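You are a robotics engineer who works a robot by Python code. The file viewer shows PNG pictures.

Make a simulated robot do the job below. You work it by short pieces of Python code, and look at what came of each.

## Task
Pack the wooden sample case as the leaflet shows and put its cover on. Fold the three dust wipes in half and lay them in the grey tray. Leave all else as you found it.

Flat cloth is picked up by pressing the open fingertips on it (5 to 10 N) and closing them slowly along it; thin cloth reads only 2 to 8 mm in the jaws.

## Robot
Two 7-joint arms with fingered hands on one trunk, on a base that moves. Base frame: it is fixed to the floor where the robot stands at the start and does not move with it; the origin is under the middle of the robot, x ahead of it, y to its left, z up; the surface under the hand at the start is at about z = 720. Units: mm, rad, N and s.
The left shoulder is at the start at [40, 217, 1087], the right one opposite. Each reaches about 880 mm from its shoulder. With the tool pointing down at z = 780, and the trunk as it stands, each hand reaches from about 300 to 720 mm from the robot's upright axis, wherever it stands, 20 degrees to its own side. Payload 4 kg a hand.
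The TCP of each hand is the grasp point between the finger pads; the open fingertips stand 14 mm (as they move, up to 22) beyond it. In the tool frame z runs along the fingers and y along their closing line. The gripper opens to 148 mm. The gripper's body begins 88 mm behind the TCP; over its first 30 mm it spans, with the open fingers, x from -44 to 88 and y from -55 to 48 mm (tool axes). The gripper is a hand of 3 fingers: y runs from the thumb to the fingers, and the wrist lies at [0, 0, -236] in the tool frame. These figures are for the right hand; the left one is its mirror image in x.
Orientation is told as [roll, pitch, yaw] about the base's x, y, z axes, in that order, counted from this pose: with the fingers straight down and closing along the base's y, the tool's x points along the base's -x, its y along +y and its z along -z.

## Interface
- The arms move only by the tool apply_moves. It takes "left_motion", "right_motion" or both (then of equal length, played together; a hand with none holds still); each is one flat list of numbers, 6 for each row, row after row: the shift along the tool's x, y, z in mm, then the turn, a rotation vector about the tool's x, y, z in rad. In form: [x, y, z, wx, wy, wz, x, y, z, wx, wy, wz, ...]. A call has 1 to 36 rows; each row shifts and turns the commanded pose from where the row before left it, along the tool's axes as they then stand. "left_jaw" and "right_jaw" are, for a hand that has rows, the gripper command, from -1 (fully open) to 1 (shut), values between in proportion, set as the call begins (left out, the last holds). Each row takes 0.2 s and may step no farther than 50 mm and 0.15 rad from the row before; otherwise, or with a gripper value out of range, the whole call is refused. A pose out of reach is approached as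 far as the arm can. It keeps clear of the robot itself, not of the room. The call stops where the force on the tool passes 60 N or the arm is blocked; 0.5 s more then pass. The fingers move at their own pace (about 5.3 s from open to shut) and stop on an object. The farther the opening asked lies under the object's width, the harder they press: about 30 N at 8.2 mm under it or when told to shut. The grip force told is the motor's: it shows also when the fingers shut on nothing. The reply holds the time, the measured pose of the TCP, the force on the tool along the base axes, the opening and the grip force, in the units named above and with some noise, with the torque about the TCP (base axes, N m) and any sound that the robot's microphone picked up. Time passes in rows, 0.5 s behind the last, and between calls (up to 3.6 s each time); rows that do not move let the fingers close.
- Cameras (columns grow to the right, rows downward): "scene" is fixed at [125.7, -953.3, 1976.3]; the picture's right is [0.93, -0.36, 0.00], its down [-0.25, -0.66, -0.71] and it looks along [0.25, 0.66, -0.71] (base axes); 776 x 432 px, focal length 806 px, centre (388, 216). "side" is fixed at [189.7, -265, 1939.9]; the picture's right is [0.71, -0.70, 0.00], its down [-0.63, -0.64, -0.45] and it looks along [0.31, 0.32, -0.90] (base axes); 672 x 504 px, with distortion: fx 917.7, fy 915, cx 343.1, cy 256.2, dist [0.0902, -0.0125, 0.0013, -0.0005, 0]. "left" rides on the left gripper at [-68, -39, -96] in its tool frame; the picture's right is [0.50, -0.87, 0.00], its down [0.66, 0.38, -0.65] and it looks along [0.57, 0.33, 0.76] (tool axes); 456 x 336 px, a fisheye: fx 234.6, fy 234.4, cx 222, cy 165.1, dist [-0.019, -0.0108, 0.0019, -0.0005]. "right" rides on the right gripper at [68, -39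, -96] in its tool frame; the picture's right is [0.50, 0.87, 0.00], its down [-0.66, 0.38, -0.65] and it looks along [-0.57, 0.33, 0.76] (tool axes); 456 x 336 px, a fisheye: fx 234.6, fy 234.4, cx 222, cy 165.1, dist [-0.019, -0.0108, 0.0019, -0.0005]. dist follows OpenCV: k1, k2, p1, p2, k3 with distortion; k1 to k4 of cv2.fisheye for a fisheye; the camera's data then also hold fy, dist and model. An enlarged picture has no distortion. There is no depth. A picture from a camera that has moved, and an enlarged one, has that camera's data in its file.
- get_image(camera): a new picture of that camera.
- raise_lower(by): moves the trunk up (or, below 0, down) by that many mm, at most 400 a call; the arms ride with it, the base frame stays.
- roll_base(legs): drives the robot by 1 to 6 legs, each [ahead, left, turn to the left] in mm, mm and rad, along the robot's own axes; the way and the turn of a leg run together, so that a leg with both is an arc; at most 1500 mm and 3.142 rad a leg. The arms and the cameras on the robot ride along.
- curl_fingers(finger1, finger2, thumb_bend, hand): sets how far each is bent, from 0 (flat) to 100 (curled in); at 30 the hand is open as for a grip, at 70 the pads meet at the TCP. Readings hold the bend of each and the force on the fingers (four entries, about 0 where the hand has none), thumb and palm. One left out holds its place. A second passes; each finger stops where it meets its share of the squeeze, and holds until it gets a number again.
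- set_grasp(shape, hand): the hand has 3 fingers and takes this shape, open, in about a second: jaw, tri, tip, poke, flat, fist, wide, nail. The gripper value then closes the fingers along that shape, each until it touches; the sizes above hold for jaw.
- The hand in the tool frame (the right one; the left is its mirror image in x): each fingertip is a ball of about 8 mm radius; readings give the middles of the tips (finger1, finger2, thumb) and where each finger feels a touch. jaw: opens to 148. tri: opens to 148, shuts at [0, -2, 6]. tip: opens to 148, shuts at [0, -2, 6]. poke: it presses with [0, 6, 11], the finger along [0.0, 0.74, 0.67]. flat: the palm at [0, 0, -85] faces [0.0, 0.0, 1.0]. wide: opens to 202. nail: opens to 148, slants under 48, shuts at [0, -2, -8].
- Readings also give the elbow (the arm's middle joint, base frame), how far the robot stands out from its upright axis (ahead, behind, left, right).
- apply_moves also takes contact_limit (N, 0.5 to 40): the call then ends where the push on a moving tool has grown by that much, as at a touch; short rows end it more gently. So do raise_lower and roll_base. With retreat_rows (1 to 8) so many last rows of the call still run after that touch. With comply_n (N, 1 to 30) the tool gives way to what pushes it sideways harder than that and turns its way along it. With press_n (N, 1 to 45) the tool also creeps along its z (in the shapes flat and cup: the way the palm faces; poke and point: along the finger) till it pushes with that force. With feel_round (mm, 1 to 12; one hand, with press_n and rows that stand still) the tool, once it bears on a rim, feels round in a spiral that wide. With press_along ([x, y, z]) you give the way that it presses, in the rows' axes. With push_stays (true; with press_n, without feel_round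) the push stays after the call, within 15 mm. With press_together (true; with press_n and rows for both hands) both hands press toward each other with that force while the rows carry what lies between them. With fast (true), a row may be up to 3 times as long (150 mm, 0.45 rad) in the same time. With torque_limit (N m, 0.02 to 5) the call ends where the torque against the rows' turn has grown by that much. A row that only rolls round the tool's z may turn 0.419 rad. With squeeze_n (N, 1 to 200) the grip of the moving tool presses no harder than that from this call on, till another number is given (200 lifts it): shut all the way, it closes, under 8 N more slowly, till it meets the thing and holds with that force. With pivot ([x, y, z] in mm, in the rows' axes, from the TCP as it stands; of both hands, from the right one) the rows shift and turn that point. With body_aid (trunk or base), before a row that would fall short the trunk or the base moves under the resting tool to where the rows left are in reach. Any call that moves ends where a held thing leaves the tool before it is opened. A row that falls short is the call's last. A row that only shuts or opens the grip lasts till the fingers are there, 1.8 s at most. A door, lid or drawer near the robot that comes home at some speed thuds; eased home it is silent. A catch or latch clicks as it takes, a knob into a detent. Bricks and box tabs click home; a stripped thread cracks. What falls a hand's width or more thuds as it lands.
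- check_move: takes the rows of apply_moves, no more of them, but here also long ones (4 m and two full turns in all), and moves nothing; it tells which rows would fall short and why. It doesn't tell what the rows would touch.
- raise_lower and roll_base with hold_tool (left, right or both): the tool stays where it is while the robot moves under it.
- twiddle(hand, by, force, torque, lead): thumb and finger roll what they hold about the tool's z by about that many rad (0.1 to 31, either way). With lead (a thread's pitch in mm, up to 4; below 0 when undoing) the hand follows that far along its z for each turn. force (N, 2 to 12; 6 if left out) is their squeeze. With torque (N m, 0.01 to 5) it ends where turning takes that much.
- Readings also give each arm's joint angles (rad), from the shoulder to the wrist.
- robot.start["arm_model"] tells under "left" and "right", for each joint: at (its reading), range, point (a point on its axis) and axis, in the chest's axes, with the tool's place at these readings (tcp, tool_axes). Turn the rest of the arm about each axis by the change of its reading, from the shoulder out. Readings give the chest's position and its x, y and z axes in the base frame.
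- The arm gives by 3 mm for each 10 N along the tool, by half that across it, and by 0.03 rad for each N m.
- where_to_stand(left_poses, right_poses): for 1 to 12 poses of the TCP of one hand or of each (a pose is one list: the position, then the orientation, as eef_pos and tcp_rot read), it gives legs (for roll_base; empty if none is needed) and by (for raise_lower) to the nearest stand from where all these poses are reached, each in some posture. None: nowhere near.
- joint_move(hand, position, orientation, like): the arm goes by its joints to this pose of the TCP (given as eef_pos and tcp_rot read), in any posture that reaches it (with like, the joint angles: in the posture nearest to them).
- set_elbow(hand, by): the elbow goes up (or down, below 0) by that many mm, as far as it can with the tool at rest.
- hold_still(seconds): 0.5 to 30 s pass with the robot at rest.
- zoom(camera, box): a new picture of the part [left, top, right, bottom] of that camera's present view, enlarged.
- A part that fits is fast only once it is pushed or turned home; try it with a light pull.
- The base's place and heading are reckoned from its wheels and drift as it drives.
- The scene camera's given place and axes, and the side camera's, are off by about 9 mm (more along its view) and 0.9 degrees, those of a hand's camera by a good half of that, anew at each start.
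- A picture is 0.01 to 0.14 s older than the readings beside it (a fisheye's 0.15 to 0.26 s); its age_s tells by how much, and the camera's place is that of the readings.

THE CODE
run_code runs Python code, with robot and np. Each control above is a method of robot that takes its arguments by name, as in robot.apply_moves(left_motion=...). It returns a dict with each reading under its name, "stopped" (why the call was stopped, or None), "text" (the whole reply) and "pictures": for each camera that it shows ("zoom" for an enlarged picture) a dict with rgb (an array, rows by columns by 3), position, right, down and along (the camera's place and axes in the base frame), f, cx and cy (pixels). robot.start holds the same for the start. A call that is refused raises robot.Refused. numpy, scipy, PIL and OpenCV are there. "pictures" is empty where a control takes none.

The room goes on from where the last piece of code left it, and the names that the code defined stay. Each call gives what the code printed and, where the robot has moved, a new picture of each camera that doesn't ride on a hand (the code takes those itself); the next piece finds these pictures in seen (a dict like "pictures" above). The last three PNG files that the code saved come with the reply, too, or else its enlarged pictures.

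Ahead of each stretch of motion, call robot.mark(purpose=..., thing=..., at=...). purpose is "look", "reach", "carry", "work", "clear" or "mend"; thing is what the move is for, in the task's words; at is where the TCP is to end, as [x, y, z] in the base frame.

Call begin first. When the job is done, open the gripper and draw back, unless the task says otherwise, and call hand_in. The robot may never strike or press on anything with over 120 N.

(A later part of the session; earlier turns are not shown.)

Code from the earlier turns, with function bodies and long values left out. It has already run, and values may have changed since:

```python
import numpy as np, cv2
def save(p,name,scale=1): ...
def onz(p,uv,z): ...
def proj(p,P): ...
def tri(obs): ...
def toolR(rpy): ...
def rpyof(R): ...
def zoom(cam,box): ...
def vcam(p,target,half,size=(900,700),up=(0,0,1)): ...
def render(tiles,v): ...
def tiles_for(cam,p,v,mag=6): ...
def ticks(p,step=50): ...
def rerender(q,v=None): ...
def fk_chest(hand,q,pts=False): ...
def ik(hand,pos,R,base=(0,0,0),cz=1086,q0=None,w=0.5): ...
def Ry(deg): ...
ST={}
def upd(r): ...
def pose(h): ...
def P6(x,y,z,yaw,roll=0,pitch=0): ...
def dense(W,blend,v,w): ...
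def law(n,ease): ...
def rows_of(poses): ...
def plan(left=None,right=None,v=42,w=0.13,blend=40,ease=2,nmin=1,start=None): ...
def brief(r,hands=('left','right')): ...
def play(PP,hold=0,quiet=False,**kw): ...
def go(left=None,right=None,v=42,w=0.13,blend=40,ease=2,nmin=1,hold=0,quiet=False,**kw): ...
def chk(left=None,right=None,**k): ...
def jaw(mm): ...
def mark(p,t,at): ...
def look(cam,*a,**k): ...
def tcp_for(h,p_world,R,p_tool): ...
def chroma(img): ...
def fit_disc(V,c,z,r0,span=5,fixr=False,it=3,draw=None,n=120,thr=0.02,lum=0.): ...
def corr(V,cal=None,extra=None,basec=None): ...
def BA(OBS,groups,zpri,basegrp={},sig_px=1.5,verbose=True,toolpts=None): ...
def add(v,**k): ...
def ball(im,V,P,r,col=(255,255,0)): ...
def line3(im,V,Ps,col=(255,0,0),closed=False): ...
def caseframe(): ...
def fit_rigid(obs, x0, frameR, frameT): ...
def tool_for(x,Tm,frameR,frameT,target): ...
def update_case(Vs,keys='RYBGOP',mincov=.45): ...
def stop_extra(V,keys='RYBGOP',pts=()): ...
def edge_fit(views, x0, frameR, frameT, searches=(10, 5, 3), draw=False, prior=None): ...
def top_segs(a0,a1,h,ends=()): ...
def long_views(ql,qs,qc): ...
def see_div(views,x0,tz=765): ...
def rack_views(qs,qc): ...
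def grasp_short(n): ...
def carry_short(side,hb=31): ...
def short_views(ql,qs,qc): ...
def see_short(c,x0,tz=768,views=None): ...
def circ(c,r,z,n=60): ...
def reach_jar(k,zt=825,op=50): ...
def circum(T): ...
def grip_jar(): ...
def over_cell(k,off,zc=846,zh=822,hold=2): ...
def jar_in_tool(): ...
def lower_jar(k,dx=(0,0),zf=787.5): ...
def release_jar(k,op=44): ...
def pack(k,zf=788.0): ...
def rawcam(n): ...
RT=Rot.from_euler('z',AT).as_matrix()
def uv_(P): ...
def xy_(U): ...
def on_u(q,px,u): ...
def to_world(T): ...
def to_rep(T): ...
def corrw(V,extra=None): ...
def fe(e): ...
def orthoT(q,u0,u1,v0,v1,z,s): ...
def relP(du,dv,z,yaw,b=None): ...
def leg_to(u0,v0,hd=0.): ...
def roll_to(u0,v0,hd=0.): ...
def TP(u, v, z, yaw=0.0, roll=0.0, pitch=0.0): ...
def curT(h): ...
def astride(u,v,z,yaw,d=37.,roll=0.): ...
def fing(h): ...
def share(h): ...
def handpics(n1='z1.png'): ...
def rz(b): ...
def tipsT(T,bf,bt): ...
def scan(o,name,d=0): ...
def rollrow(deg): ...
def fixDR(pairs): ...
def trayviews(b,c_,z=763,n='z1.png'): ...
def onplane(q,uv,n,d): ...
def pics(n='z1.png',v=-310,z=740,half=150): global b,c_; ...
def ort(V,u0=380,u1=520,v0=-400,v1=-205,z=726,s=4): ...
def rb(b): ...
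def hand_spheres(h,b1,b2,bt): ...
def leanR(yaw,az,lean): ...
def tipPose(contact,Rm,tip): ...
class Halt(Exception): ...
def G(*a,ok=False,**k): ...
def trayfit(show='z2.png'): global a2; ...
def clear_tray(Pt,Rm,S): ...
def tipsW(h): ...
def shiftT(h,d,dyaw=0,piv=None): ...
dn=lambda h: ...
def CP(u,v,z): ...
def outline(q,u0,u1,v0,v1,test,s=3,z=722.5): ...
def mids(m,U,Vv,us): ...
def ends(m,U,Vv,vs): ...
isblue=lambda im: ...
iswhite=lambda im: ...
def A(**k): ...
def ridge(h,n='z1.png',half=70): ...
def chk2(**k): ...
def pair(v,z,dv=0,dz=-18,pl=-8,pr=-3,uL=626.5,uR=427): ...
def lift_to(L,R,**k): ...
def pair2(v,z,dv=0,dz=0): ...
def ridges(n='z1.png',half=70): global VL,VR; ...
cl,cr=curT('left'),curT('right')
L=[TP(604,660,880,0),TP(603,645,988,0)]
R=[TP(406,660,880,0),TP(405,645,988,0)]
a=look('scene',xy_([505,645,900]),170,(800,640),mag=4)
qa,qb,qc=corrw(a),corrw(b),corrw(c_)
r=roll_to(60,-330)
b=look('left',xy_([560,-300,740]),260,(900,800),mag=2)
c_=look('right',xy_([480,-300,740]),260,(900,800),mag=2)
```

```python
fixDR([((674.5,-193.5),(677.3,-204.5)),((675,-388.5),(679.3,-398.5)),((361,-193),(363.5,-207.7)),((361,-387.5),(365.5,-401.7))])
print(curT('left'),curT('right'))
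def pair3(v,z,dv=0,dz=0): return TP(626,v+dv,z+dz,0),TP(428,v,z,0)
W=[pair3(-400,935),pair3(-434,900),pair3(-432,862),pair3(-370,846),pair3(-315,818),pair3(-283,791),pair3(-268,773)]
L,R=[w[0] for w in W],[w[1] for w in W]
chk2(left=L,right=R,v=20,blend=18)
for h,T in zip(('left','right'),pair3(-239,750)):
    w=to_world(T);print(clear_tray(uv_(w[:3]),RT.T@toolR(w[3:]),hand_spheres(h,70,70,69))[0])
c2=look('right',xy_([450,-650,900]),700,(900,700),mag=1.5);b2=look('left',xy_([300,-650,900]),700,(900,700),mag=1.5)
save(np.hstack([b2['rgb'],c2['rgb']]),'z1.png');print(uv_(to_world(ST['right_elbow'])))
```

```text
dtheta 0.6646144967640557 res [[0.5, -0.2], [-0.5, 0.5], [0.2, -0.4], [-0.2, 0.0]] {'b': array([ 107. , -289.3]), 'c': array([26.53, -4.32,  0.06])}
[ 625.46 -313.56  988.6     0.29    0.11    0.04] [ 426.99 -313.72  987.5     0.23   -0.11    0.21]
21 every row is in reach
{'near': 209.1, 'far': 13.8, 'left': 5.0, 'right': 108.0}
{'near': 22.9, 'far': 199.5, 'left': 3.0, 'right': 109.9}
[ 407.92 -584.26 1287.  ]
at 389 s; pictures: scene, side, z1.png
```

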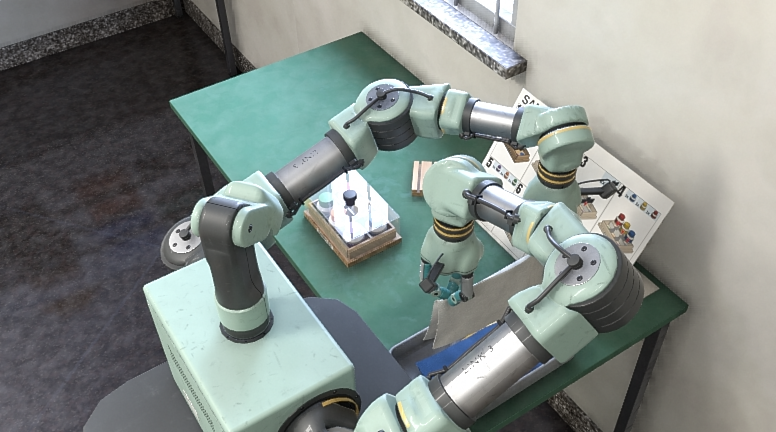

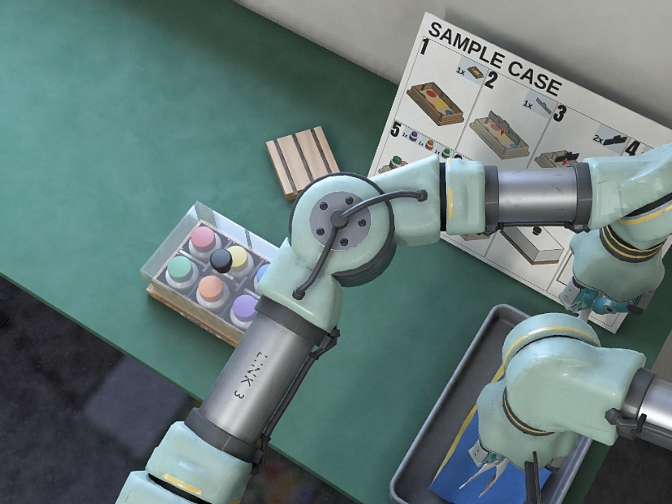

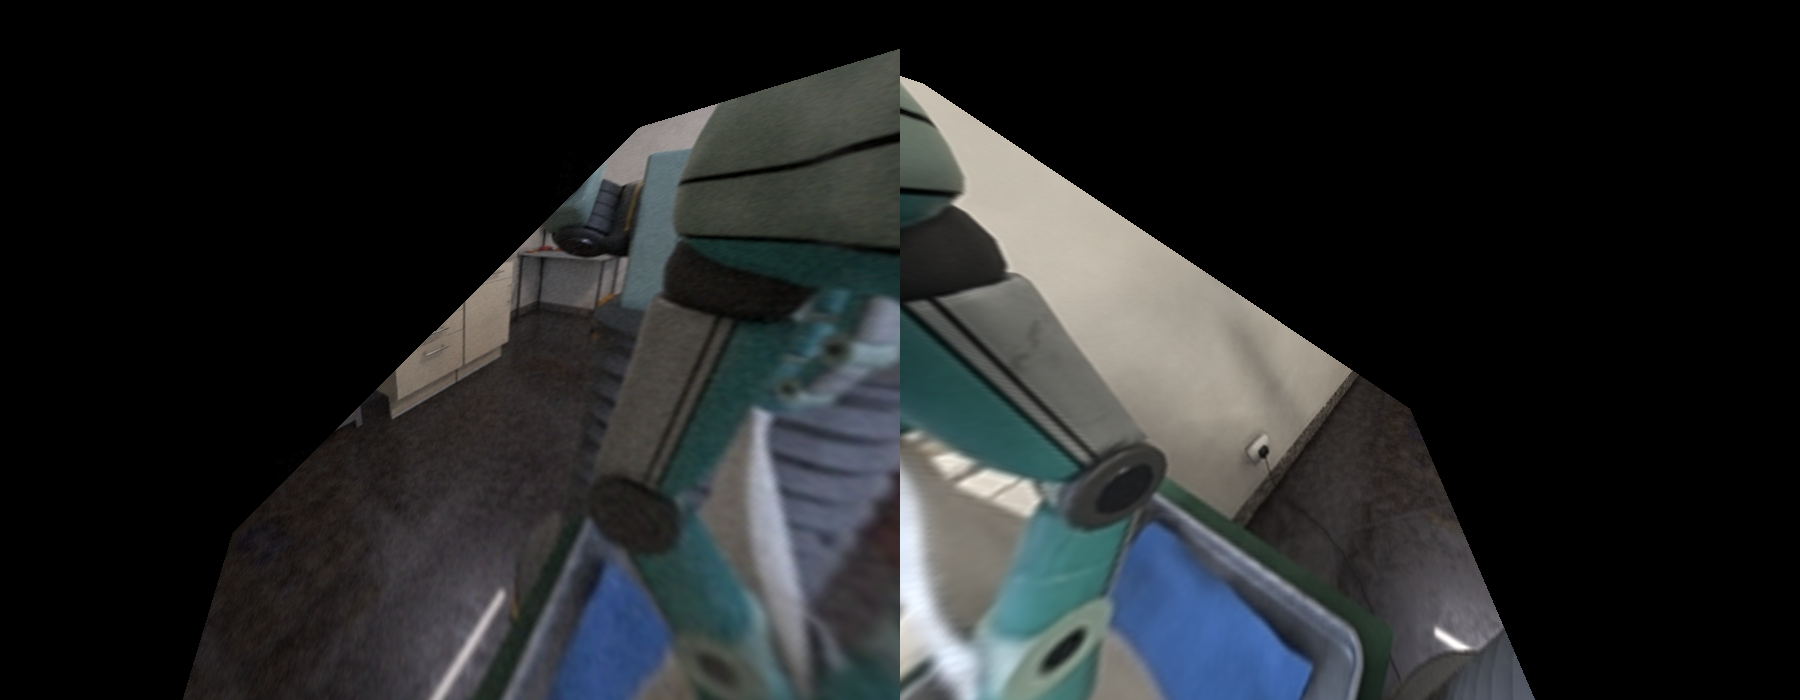

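```python
import inspect
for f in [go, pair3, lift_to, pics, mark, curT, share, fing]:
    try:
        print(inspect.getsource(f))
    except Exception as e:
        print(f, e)
print(len(L), len(R))
print(curT('left'), curT('right'))
im=robot.get_image(camera='side')
save(im['pictures']['side']['rgb'],'z1.png')
```

```text
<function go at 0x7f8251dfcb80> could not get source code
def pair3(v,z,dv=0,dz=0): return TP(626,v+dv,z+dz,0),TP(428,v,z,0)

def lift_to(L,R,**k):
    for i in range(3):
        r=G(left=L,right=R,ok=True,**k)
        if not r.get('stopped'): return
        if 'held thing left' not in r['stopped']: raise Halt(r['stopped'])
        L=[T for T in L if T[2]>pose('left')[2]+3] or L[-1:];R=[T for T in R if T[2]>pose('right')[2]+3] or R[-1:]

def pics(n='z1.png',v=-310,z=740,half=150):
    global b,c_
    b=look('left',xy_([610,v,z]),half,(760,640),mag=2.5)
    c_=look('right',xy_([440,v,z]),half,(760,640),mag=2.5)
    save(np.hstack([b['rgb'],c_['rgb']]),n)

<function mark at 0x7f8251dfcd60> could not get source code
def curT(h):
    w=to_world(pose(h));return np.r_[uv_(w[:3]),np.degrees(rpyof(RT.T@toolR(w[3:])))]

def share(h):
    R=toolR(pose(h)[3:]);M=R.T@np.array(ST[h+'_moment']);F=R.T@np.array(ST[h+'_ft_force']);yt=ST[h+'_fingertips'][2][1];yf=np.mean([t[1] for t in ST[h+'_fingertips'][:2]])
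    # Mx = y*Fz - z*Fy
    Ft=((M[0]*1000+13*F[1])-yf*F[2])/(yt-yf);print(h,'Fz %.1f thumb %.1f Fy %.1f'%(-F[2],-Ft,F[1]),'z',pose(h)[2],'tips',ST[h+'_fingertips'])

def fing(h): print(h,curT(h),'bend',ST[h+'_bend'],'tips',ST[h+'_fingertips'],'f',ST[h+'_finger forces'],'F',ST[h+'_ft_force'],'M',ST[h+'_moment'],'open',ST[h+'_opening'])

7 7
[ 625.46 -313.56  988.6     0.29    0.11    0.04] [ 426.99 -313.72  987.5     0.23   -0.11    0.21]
at 389 s; pictures: z1.png
```

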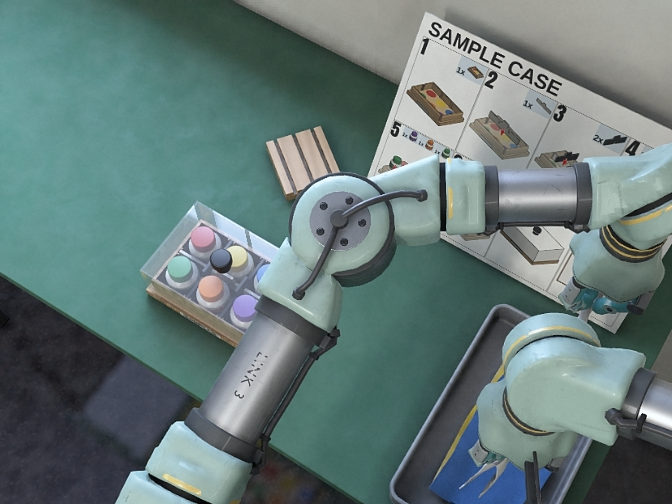

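```python
W=[pair3(-400,935),pair3(-434,900),pair3(-432,862),pair3(-370,846),pair3(-315,818),pair3(-283,791),pair3(-268,773)]
L=[w[0] for w in W];R=[w[1] for w in W]
mark('carry','white dust wipe',R[-1])
r=G(left=L,right=R,v=20,blend=18,hold=1)
print(r.get('stopped'))
fing('left');fing('right')
pics('z1.png',v=-315,z=745)
```

```text
left t=394.9 [ 653.5 -144.1  773. ] [-0.11 -0.23  9.91] F [-0.4 -0.2  0.2] M [ 0.   -0.05  0.03] open 1.6 grip 20.0 q [ 1.5   0.25 -1.69  1.32 -2.13  1.7  -1.01]
right t=394.9 [ 458.4 -177.9  772.5] [ 0.11 -0.11 10.08] F [-0.2 -0.5  0.5] M [ 0.05 -0.08  0.03] open 0.0 grip 20.2 q [ 1.7   0.04 -1.96  1.92  1.94 -1.38  0.69]
None
left [ 626.04 -267.07  773.     -0.11   -0.23    0.04] bend [71.0, 72.0, 70.0] tips [[-5.8, 3.6, 4.9], [4.4, 4.8, 3.8], [-0.6, -9.7, 6.9]] f [0.0, 0.0, 0.0, 0.1, 0.1, 0.1] F [-0.4, -0.2, 0.2] M [0.0, -0.05, 0.03] open 1.6
right [ 428.04 -266.91  772.5     0.11   -0.11    0.21] bend [72.0, 70.0, 70.0] tips [[3.0, 5.9, 4.9], [-6.3, 4.4, 5.4], [-0.6, -8.9, 7.4]] f [0.1, 0.1, 0.0, 0.1, 0.0, 0.1] F [-0.2, -0.5, 0.5] M [0.05, -0.08, 0.03] open 0.0
at 397 s; pictures: scene, side, z1.png
```

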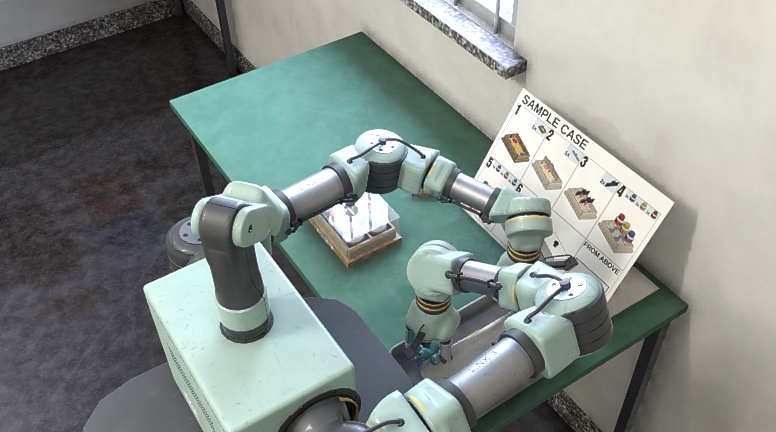

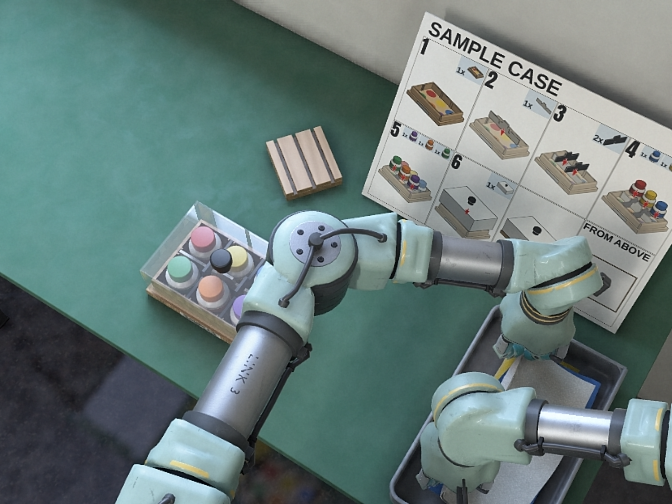

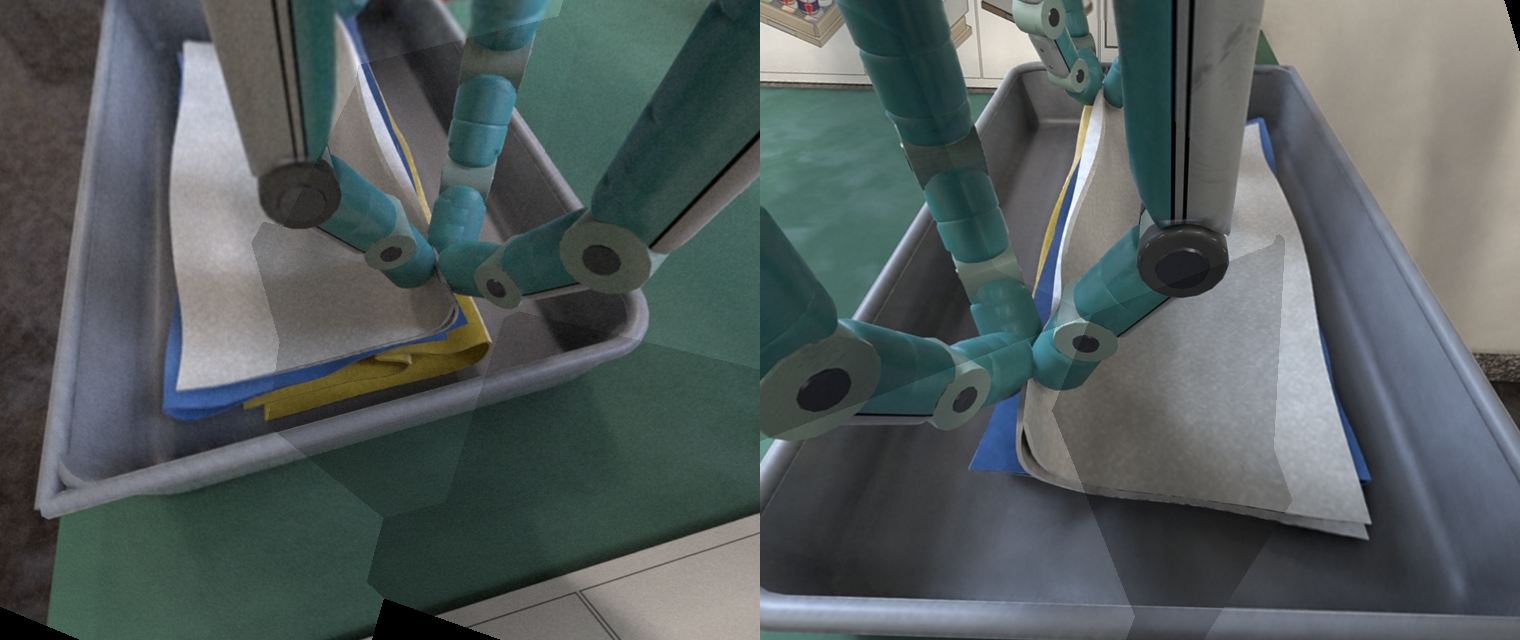

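```python
b=look('left',xy_([655,-300,735]),70,(1100,700),mag=4)
save(b['rgb'],'z1.png')
c_=look('right',xy_([520,-255,745]),60,(800,700),mag=4)
save(c_['rgb'],'z2.png')
z=robot.zoom(camera='side',box=[420,290,660,470])
save(z['pictures']['zoom']['rgb'],'z3.png')
```

```text
at 397 s; pictures: z1.png, z2.png, z3.png
```

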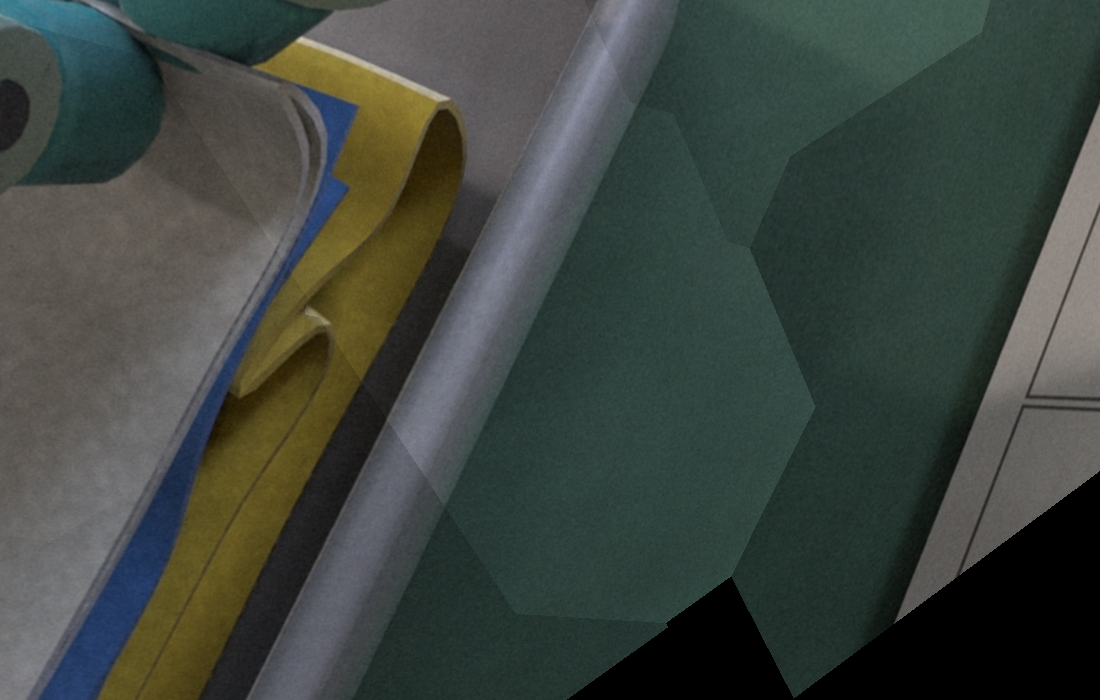

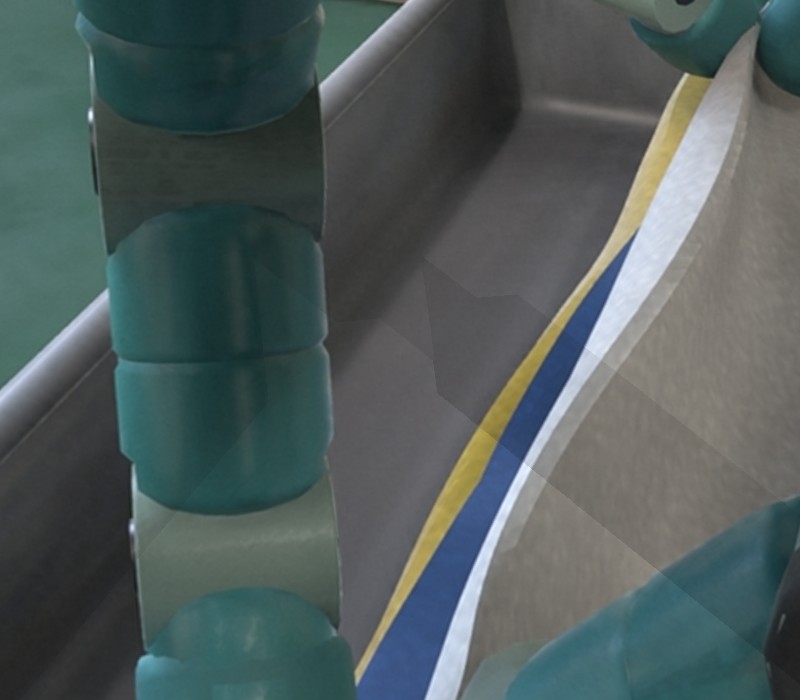

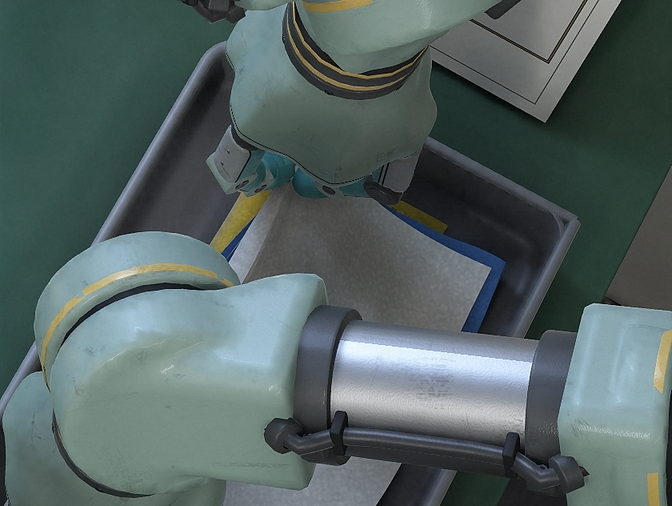

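```python
W=[pair3(-265,762),pair3(-254,756.5),pair3(-243,753)]
L=[w[0] for w in W];R=[w[1] for w in W]
mark('carry','white dust wipe',R[-1])
r=G(left=L,right=R,v=5,blend=4,hold=1)
print(r.get('stopped'))
fing('left');fing('right')
pics('z1.png',v=-305,z=745)
b2=look('left',xy_([655,-290,735]),70,(1100,700),mag=4)
save(b2['rgb'],'z2.png')
```

```text
left t=398.8 [ 648.8 -120.6  752.8] [0.11 0.29 9.91] F [ 0.1 -0.8  0. ] M [0.09 0.01 0.01] open 1.6 grip 20.2 q [ 1.47  0.3  -1.71  1.33 -2.13  1.66 -1.03]
right t=398.8 [ 454.2 -155.   752.9] [-0.4   0.17  9.63] F [ 0.4 -0.2  0.7] M [-0.03  0.02  0.02] open 0.0 grip 20.2 q [ 1.65 -0.04 -1.98  1.83  1.93 -1.37  0.69]
None
left [ 625.44 -243.11  752.8     0.11    0.29    0.04] bend [71.0, 72.0, 70.0] tips [[-5.8, 3.6, 4.9], [4.4, 4.8, 3.8], [-0.5, -11.6, 6.8]] f [0.1, 0.0, 0.0, 0.0, 0.1, 0.1] F [0.1, -0.8, 0.0] M [0.09, 0.01, 0.01] open 1.6
right [ 427.83 -243.63  752.9    -0.4     0.17   -0.25] bend [72.0, 70.0, 70.0] tips [[3.0, 5.9, 4.9], [-6.3, 4.4, 5.4], [-0.6, -8.9, 7.4]] f [0.0, 0.1, 0.1, 0.1, 0.1, 0.0] F [0.4, -0.2, 0.7] M [-0.03, 0.02, 0.02] open 0.0
at 402 s; pictures: scene, side, z1.png, z2.png
```

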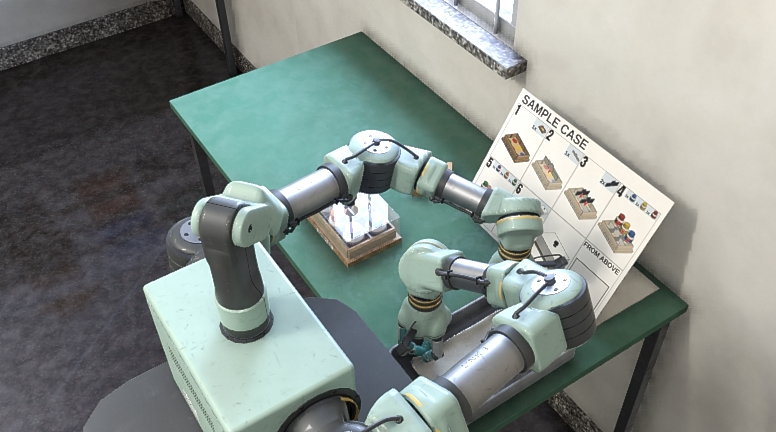

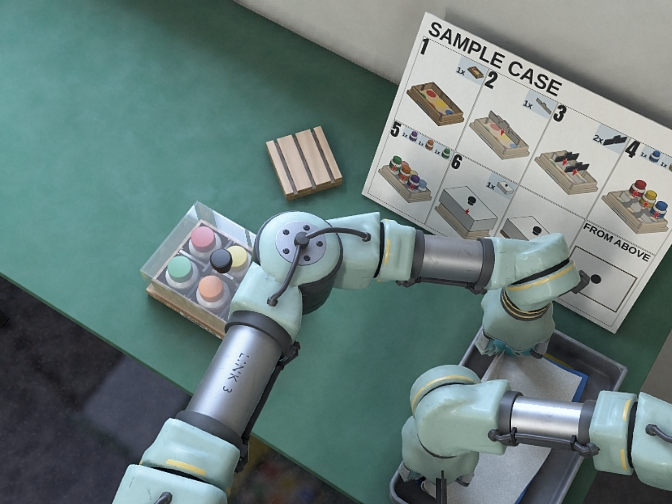

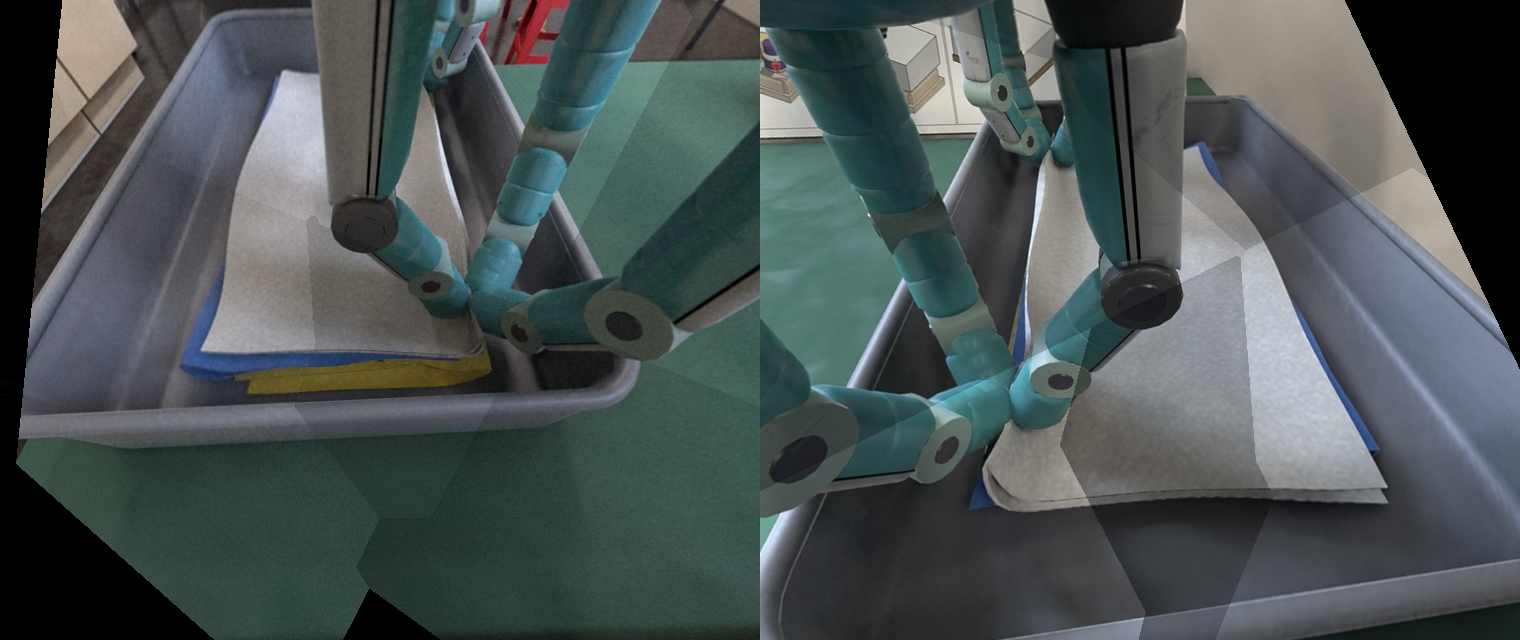

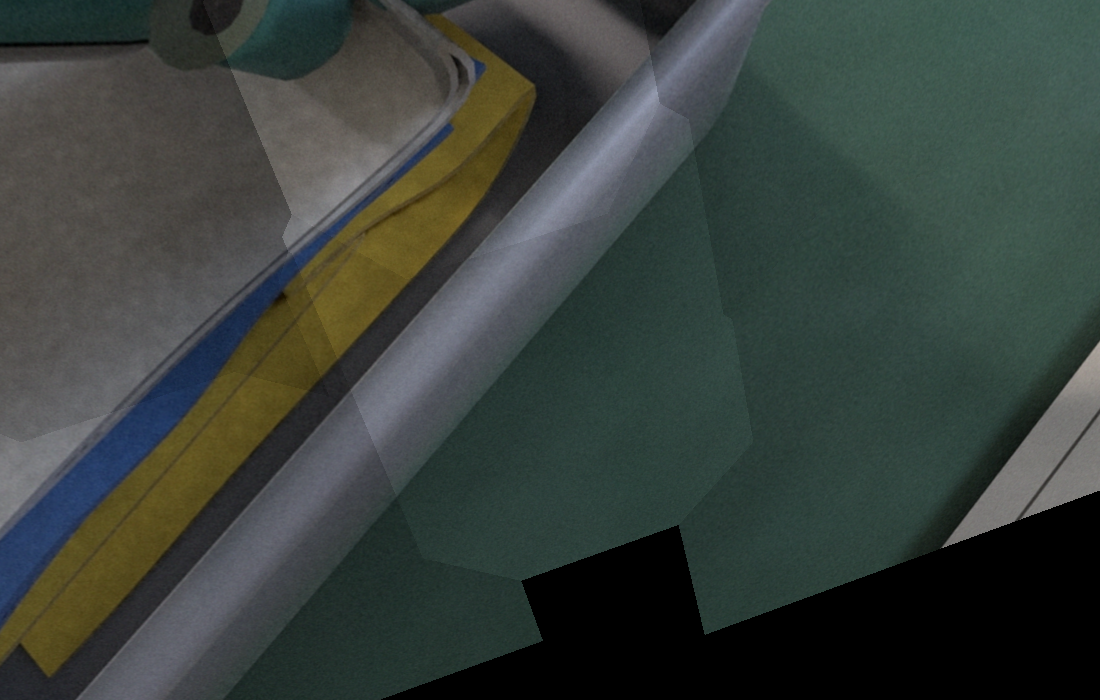

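```python
mark('clear','white dust wipe',pair3(-245,759)[1])
Lp,Rp=pair3(-245,759)
r=G(left=[Lp],right=[Rp],v=6,hold=0)
print(r.get('stopped'))
for h in ['left','right']:
    r=robot.curl_fingers(finger1=68,finger2=68,thumb_bend=61,hand=h);upd(r)
    print(h,r.get('stopped'))
    fing(h)
pics('z1.png',v=-290,z=745,half=130)
```

```text
left t=403.0 [ 649.5 -122.2  758.9] [-0.17 -0.11  9.91] F [-0.4 -0.1 -0.6] M [ 0.02 -0.04  0.02] open 1.6 grip 20.3 q [ 1.48  0.3  -1.7   1.34 -2.13  1.67 -1.02]
right t=403.0 [ 454.7 -155.8  759.2] [ 0.11 -0.11 10.2 ] F [ 0.2 -0.2  0.5] M [0.   0.   0.01] open 0.0 grip 19.6 q [ 1.66 -0.03 -1.97  1.85  1.93 -1.37  0.68]
None
left None
left [ 626.01 -244.53  758.7    -0.17   -0.      0.04] bend [68.0, 68.0, 61.0] tips [[-10.8, 5.7, 6.2], [11.1, 5.4, 5.8], [0.0, -23.9, 6.2]] f [0.0, 0.0, 0.1, 0.0, 0.1, 0.0] F [0.2, 0.2, -0.8] M [-0.01, 0.02, 0.01] open 16.7
right None
right [ 428.3  -244.42  759.2     0.11   -0.11    0.21] bend [68.0, 68.0, 61.0] tips [[10.0, 5.8, 6.3], [-10.6, 5.7, 6.0], [0.0, -24.8, 6.4]] f [0.0, 0.0, 0.1, 0.1, 0.1, 0.0] F [-0.2, -0.1, 0.4] M [-0.01, -0.03, 0.01] open 17.1
at 405 s; pictures: scene, side, z1.png
```

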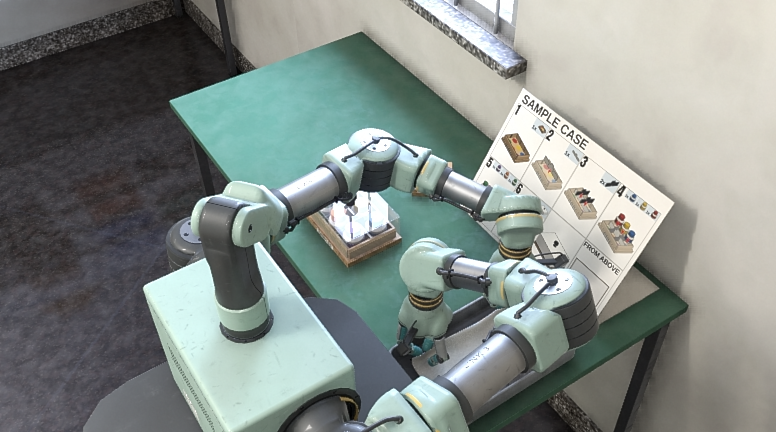

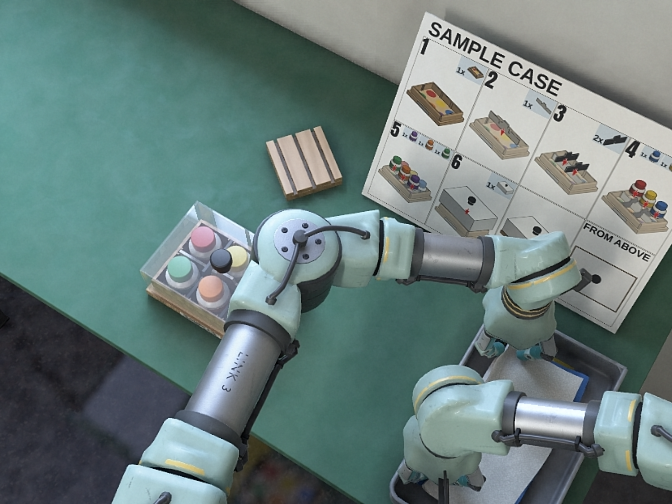

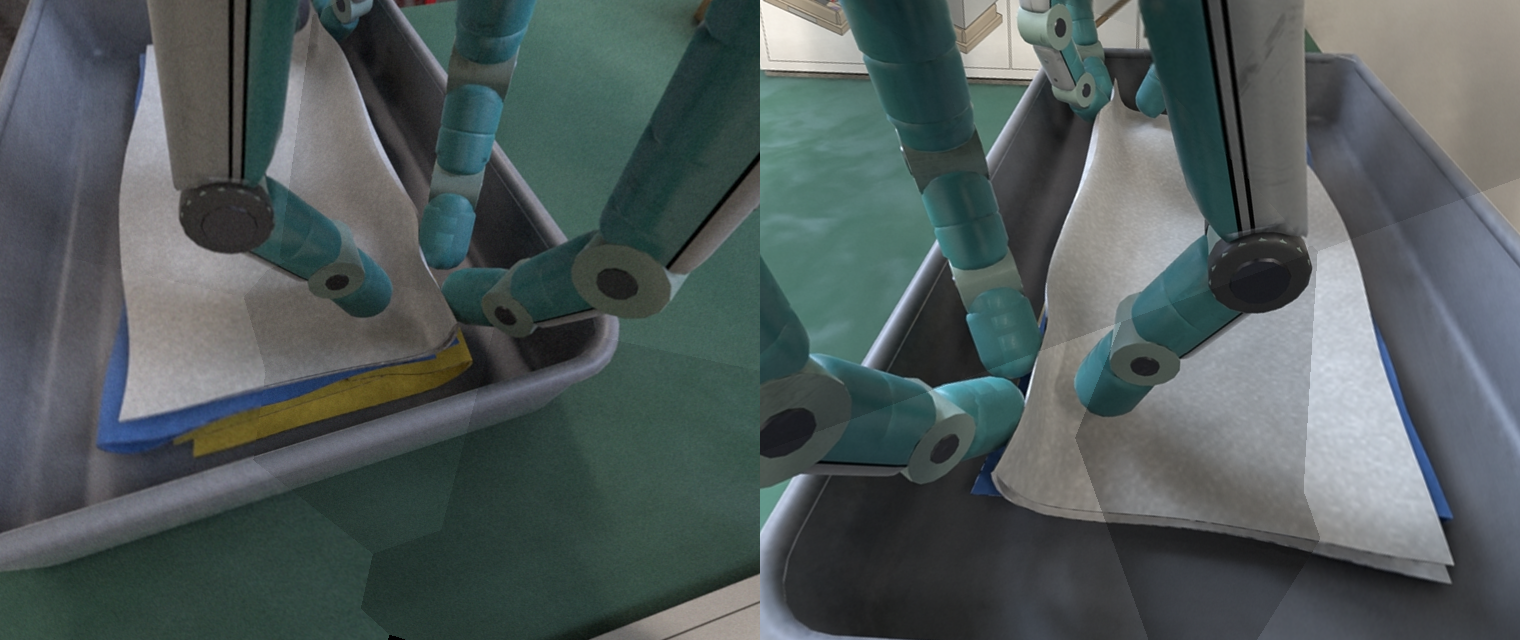

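```python
W=[pair3(-243,775),pair3(-241,800),pair3(-243,835)]
L=[w[0] for w in W];R=[w[1] for w in W]
mark('clear','white dust wipe',R[-1])
lift_to(L,R,v=12,blend=6)
fing('left');fing('right')
pics('z1.png',v=-300,z=740,half=140)
```

```text
left t=407.2 [ 649.7 -120.7  834.9] [-0.17  0.    9.91] F [-0.3 -0.1 -0.3] M [ 0.01 -0.07  0.02] open 16.9 grip 0.1 q [ 1.62  0.32 -1.69  1.38 -2.06  1.77 -1.06]
right t=407.2 [ 454.3 -154.   834.3] [0.   0.   9.63] F [ 0.2  0.6 -0.2] M [-0.13  0.04  0.01] open 17.3 grip 0.1 q [ 1.83 -0.01 -1.89  1.88  2.13 -1.42  0.67]
left [ 626.31 -243.36  834.9    -0.17   -0.      0.04] bend [68.0, 68.0, 61.0] tips [[-10.8, 5.7, 6.2], [11.1, 5.4, 5.8], [-0.1, -25.7, 5.9]] f [0.1, 0.1, 0.0, 0.0, 0.0, 0.0] F [-0.3, -0.1, -0.3] M [0.01, -0.07, 0.02] open 16.9
right [ 428.1  -242.66  834.3     0.      0.     -0.25] bend [68.0, 68.0, 61.0] tips [[10.0, 5.8, 6.3], [-10.6, 5.7, 6.0], [0.0, -24.8, 6.4]] f [0.0, 0.0, 0.0, 0.1, 0.0, 0.0] F [0.2, 0.6, -0.2] M [-0.13, 0.04, 0.01] open 17.3
at 407 s; pictures: scene, side, z1.png
```

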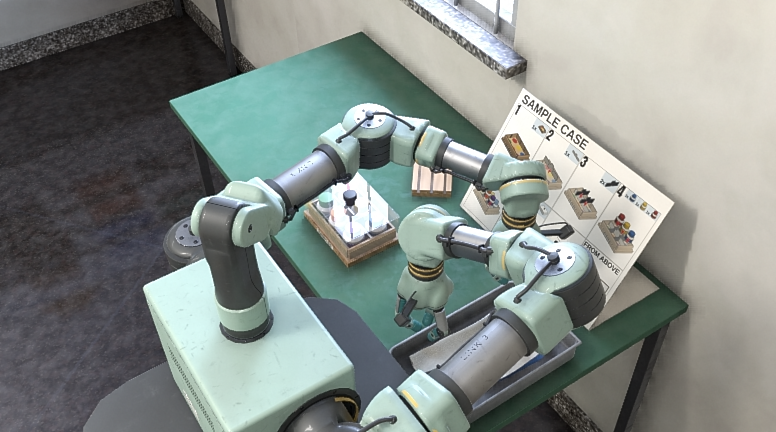

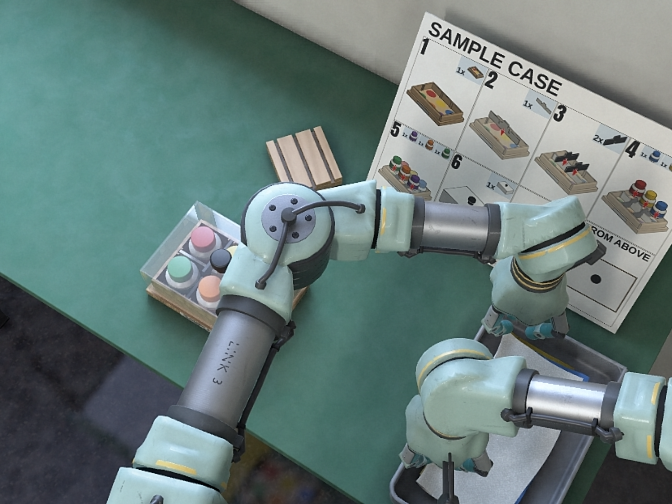

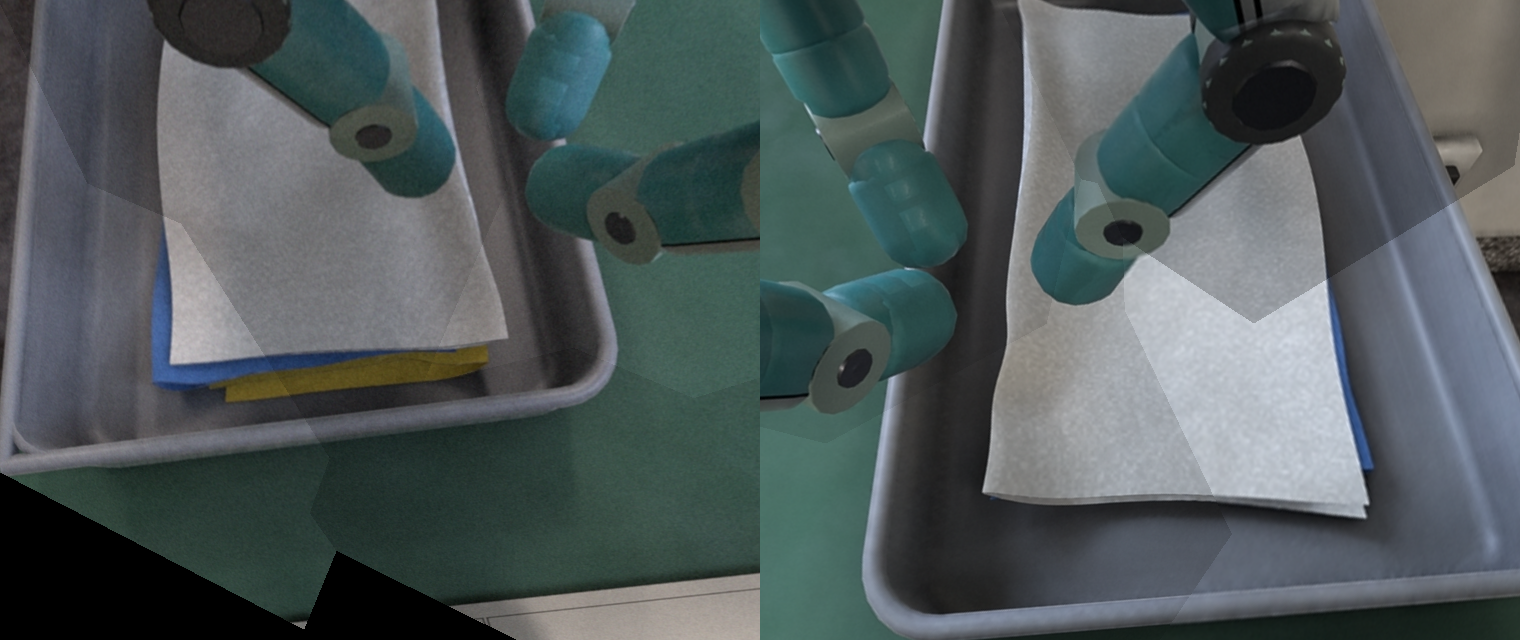

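```python
b=look('left',xy_([650,-300,738]),90,(1300,700),mag=5)
save(b['rgb'],'z1.png')
c_=look('right',xy_([410,-300,738]),90,(1300,700),mag=5)
save(c_['rgb'],'z2.png')
b3=look('left',xy_([520,-300,738]),220,(760,760),mag=2)
c3=look('right',xy_([520,-300,738]),220,(760,760),mag=2)
save(np.hstack([b3['rgb'],c3['rgb']]),'z3.png')
```

```text
at 407 s; pictures: z1.png, z2.png, z3.png
```

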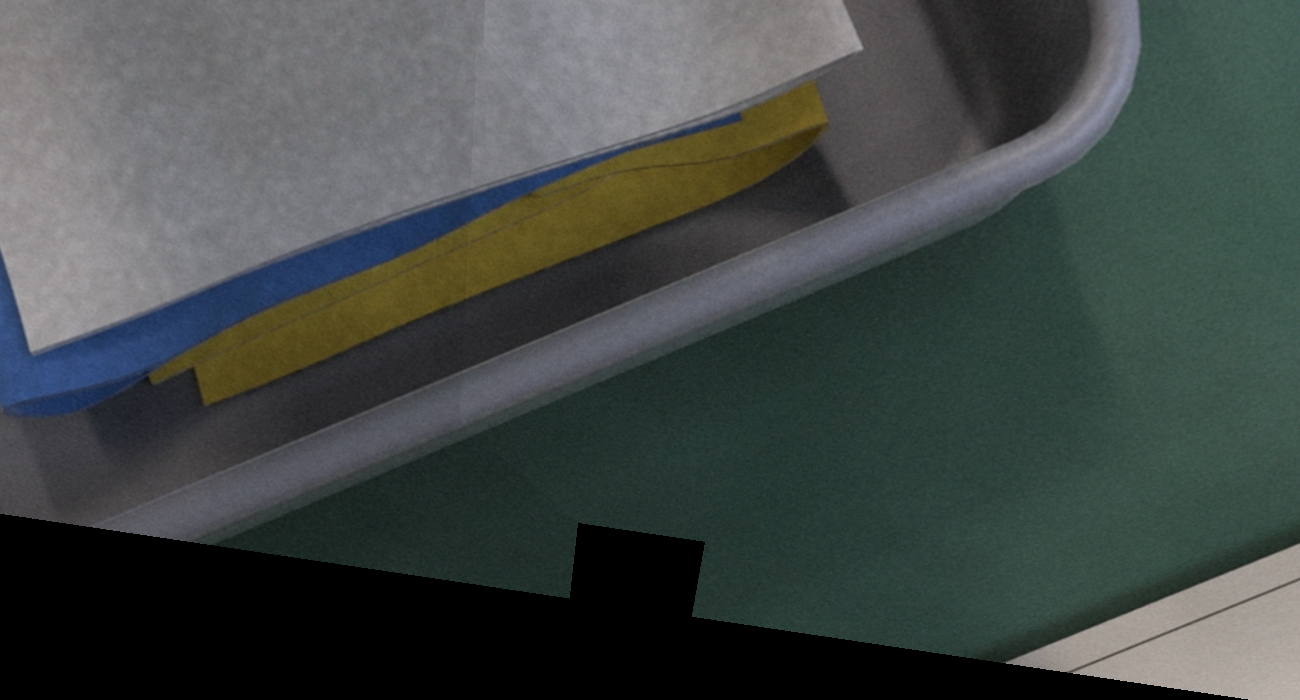

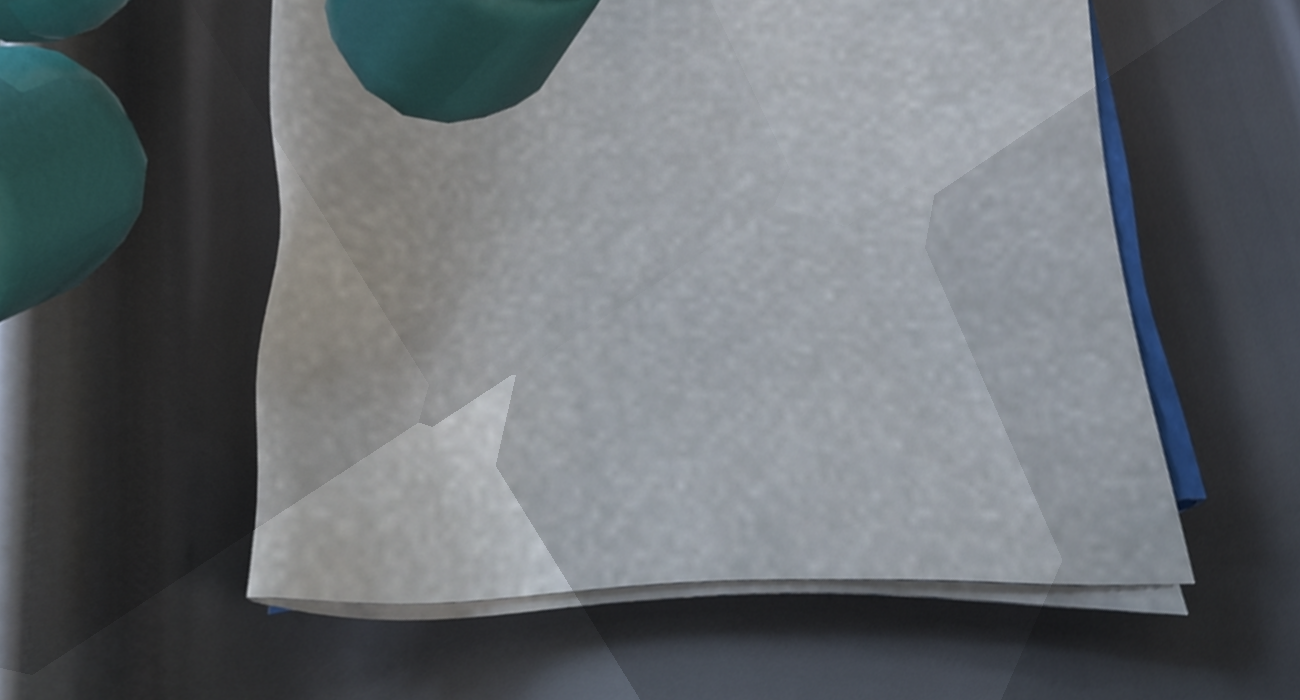

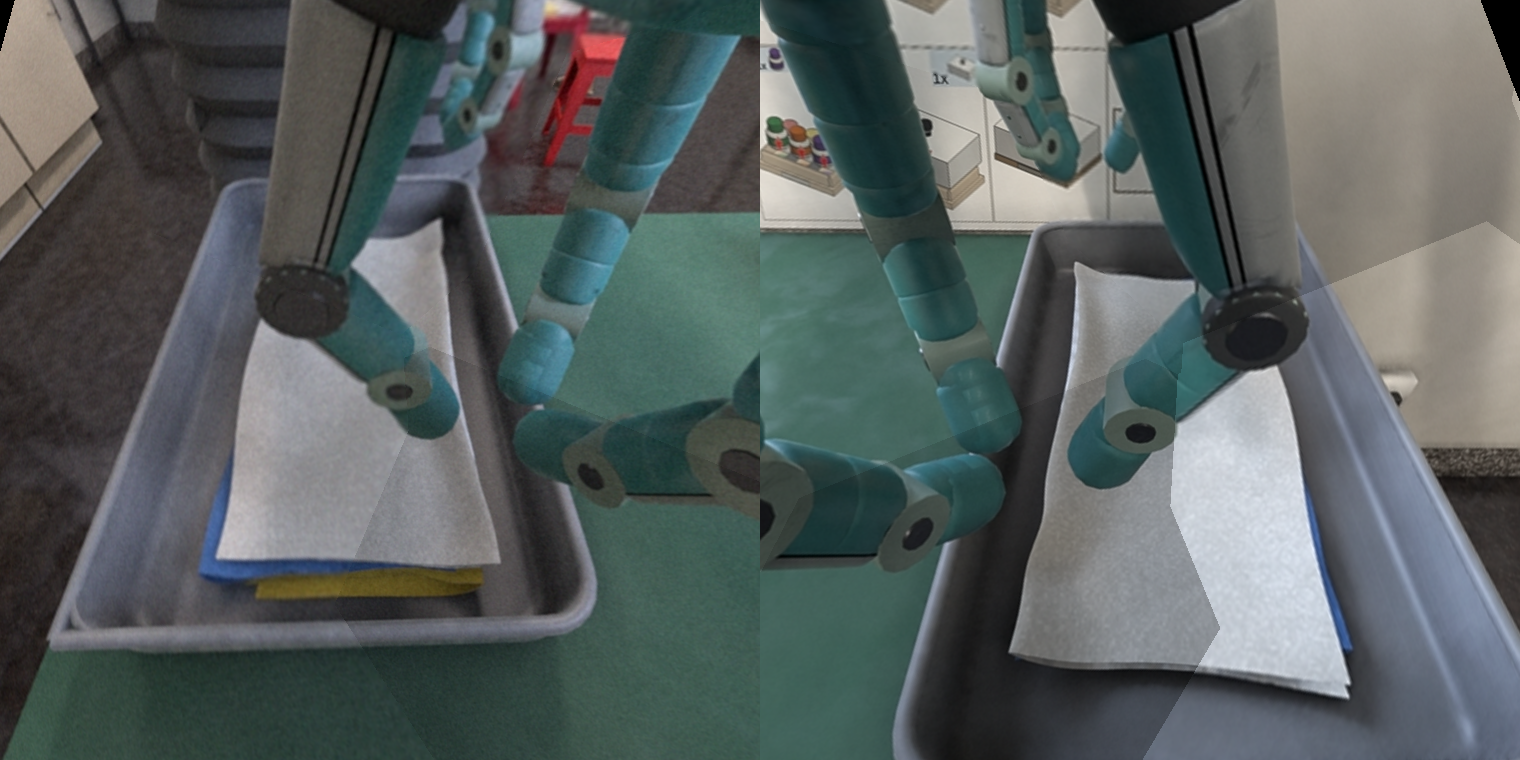

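```python
def T_(p):
    p=np.array(p,float)
    return np.round(uv_(p[:3]),1)
for name,o in {'far fold':[(b3,(499,562)),(c3,(315,263))],'near fold':[(b3,(441,219)),(c3,(250,653))]}.items():
    t=tri(o);print(name,t)
    try: print(T_(t[0] if isinstance(t,tuple) else t))
    except Exception as e: print(e)
for name,(p,px,z) in {'y bottom corner':(b,(206,405),725),'y top corner':(b,(153,384),728),'y crease':(b,(827,124),738),'blue fold':(b,(5,408),733),'blue corner':(b,(742,120),738),'white far free':(b,(32,353),738),'white near top':(c_,(1194,582),735),'white near bottom':(c_,(1187,613),730),'blue near fold':(c_,(1205,497),733),'blue near corner':(c_,(268,613),733)}.items():
    print(name,T_(onz(p,px,z)))
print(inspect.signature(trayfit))
z=robot.zoom(camera='side',box=[120,180,330,360])
save(z['pictures']['zoom']['rgb'],'z1.png')
```

```text
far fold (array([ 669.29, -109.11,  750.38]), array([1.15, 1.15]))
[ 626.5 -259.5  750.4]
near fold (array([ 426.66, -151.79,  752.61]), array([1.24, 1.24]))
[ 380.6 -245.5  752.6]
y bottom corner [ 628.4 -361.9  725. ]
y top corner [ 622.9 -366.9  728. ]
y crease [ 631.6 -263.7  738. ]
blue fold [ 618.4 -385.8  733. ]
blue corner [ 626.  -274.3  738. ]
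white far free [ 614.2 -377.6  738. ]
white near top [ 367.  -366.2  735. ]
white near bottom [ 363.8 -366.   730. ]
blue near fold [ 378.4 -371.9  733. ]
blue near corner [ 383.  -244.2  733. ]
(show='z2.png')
at 407 s; pictures: z1.png
```

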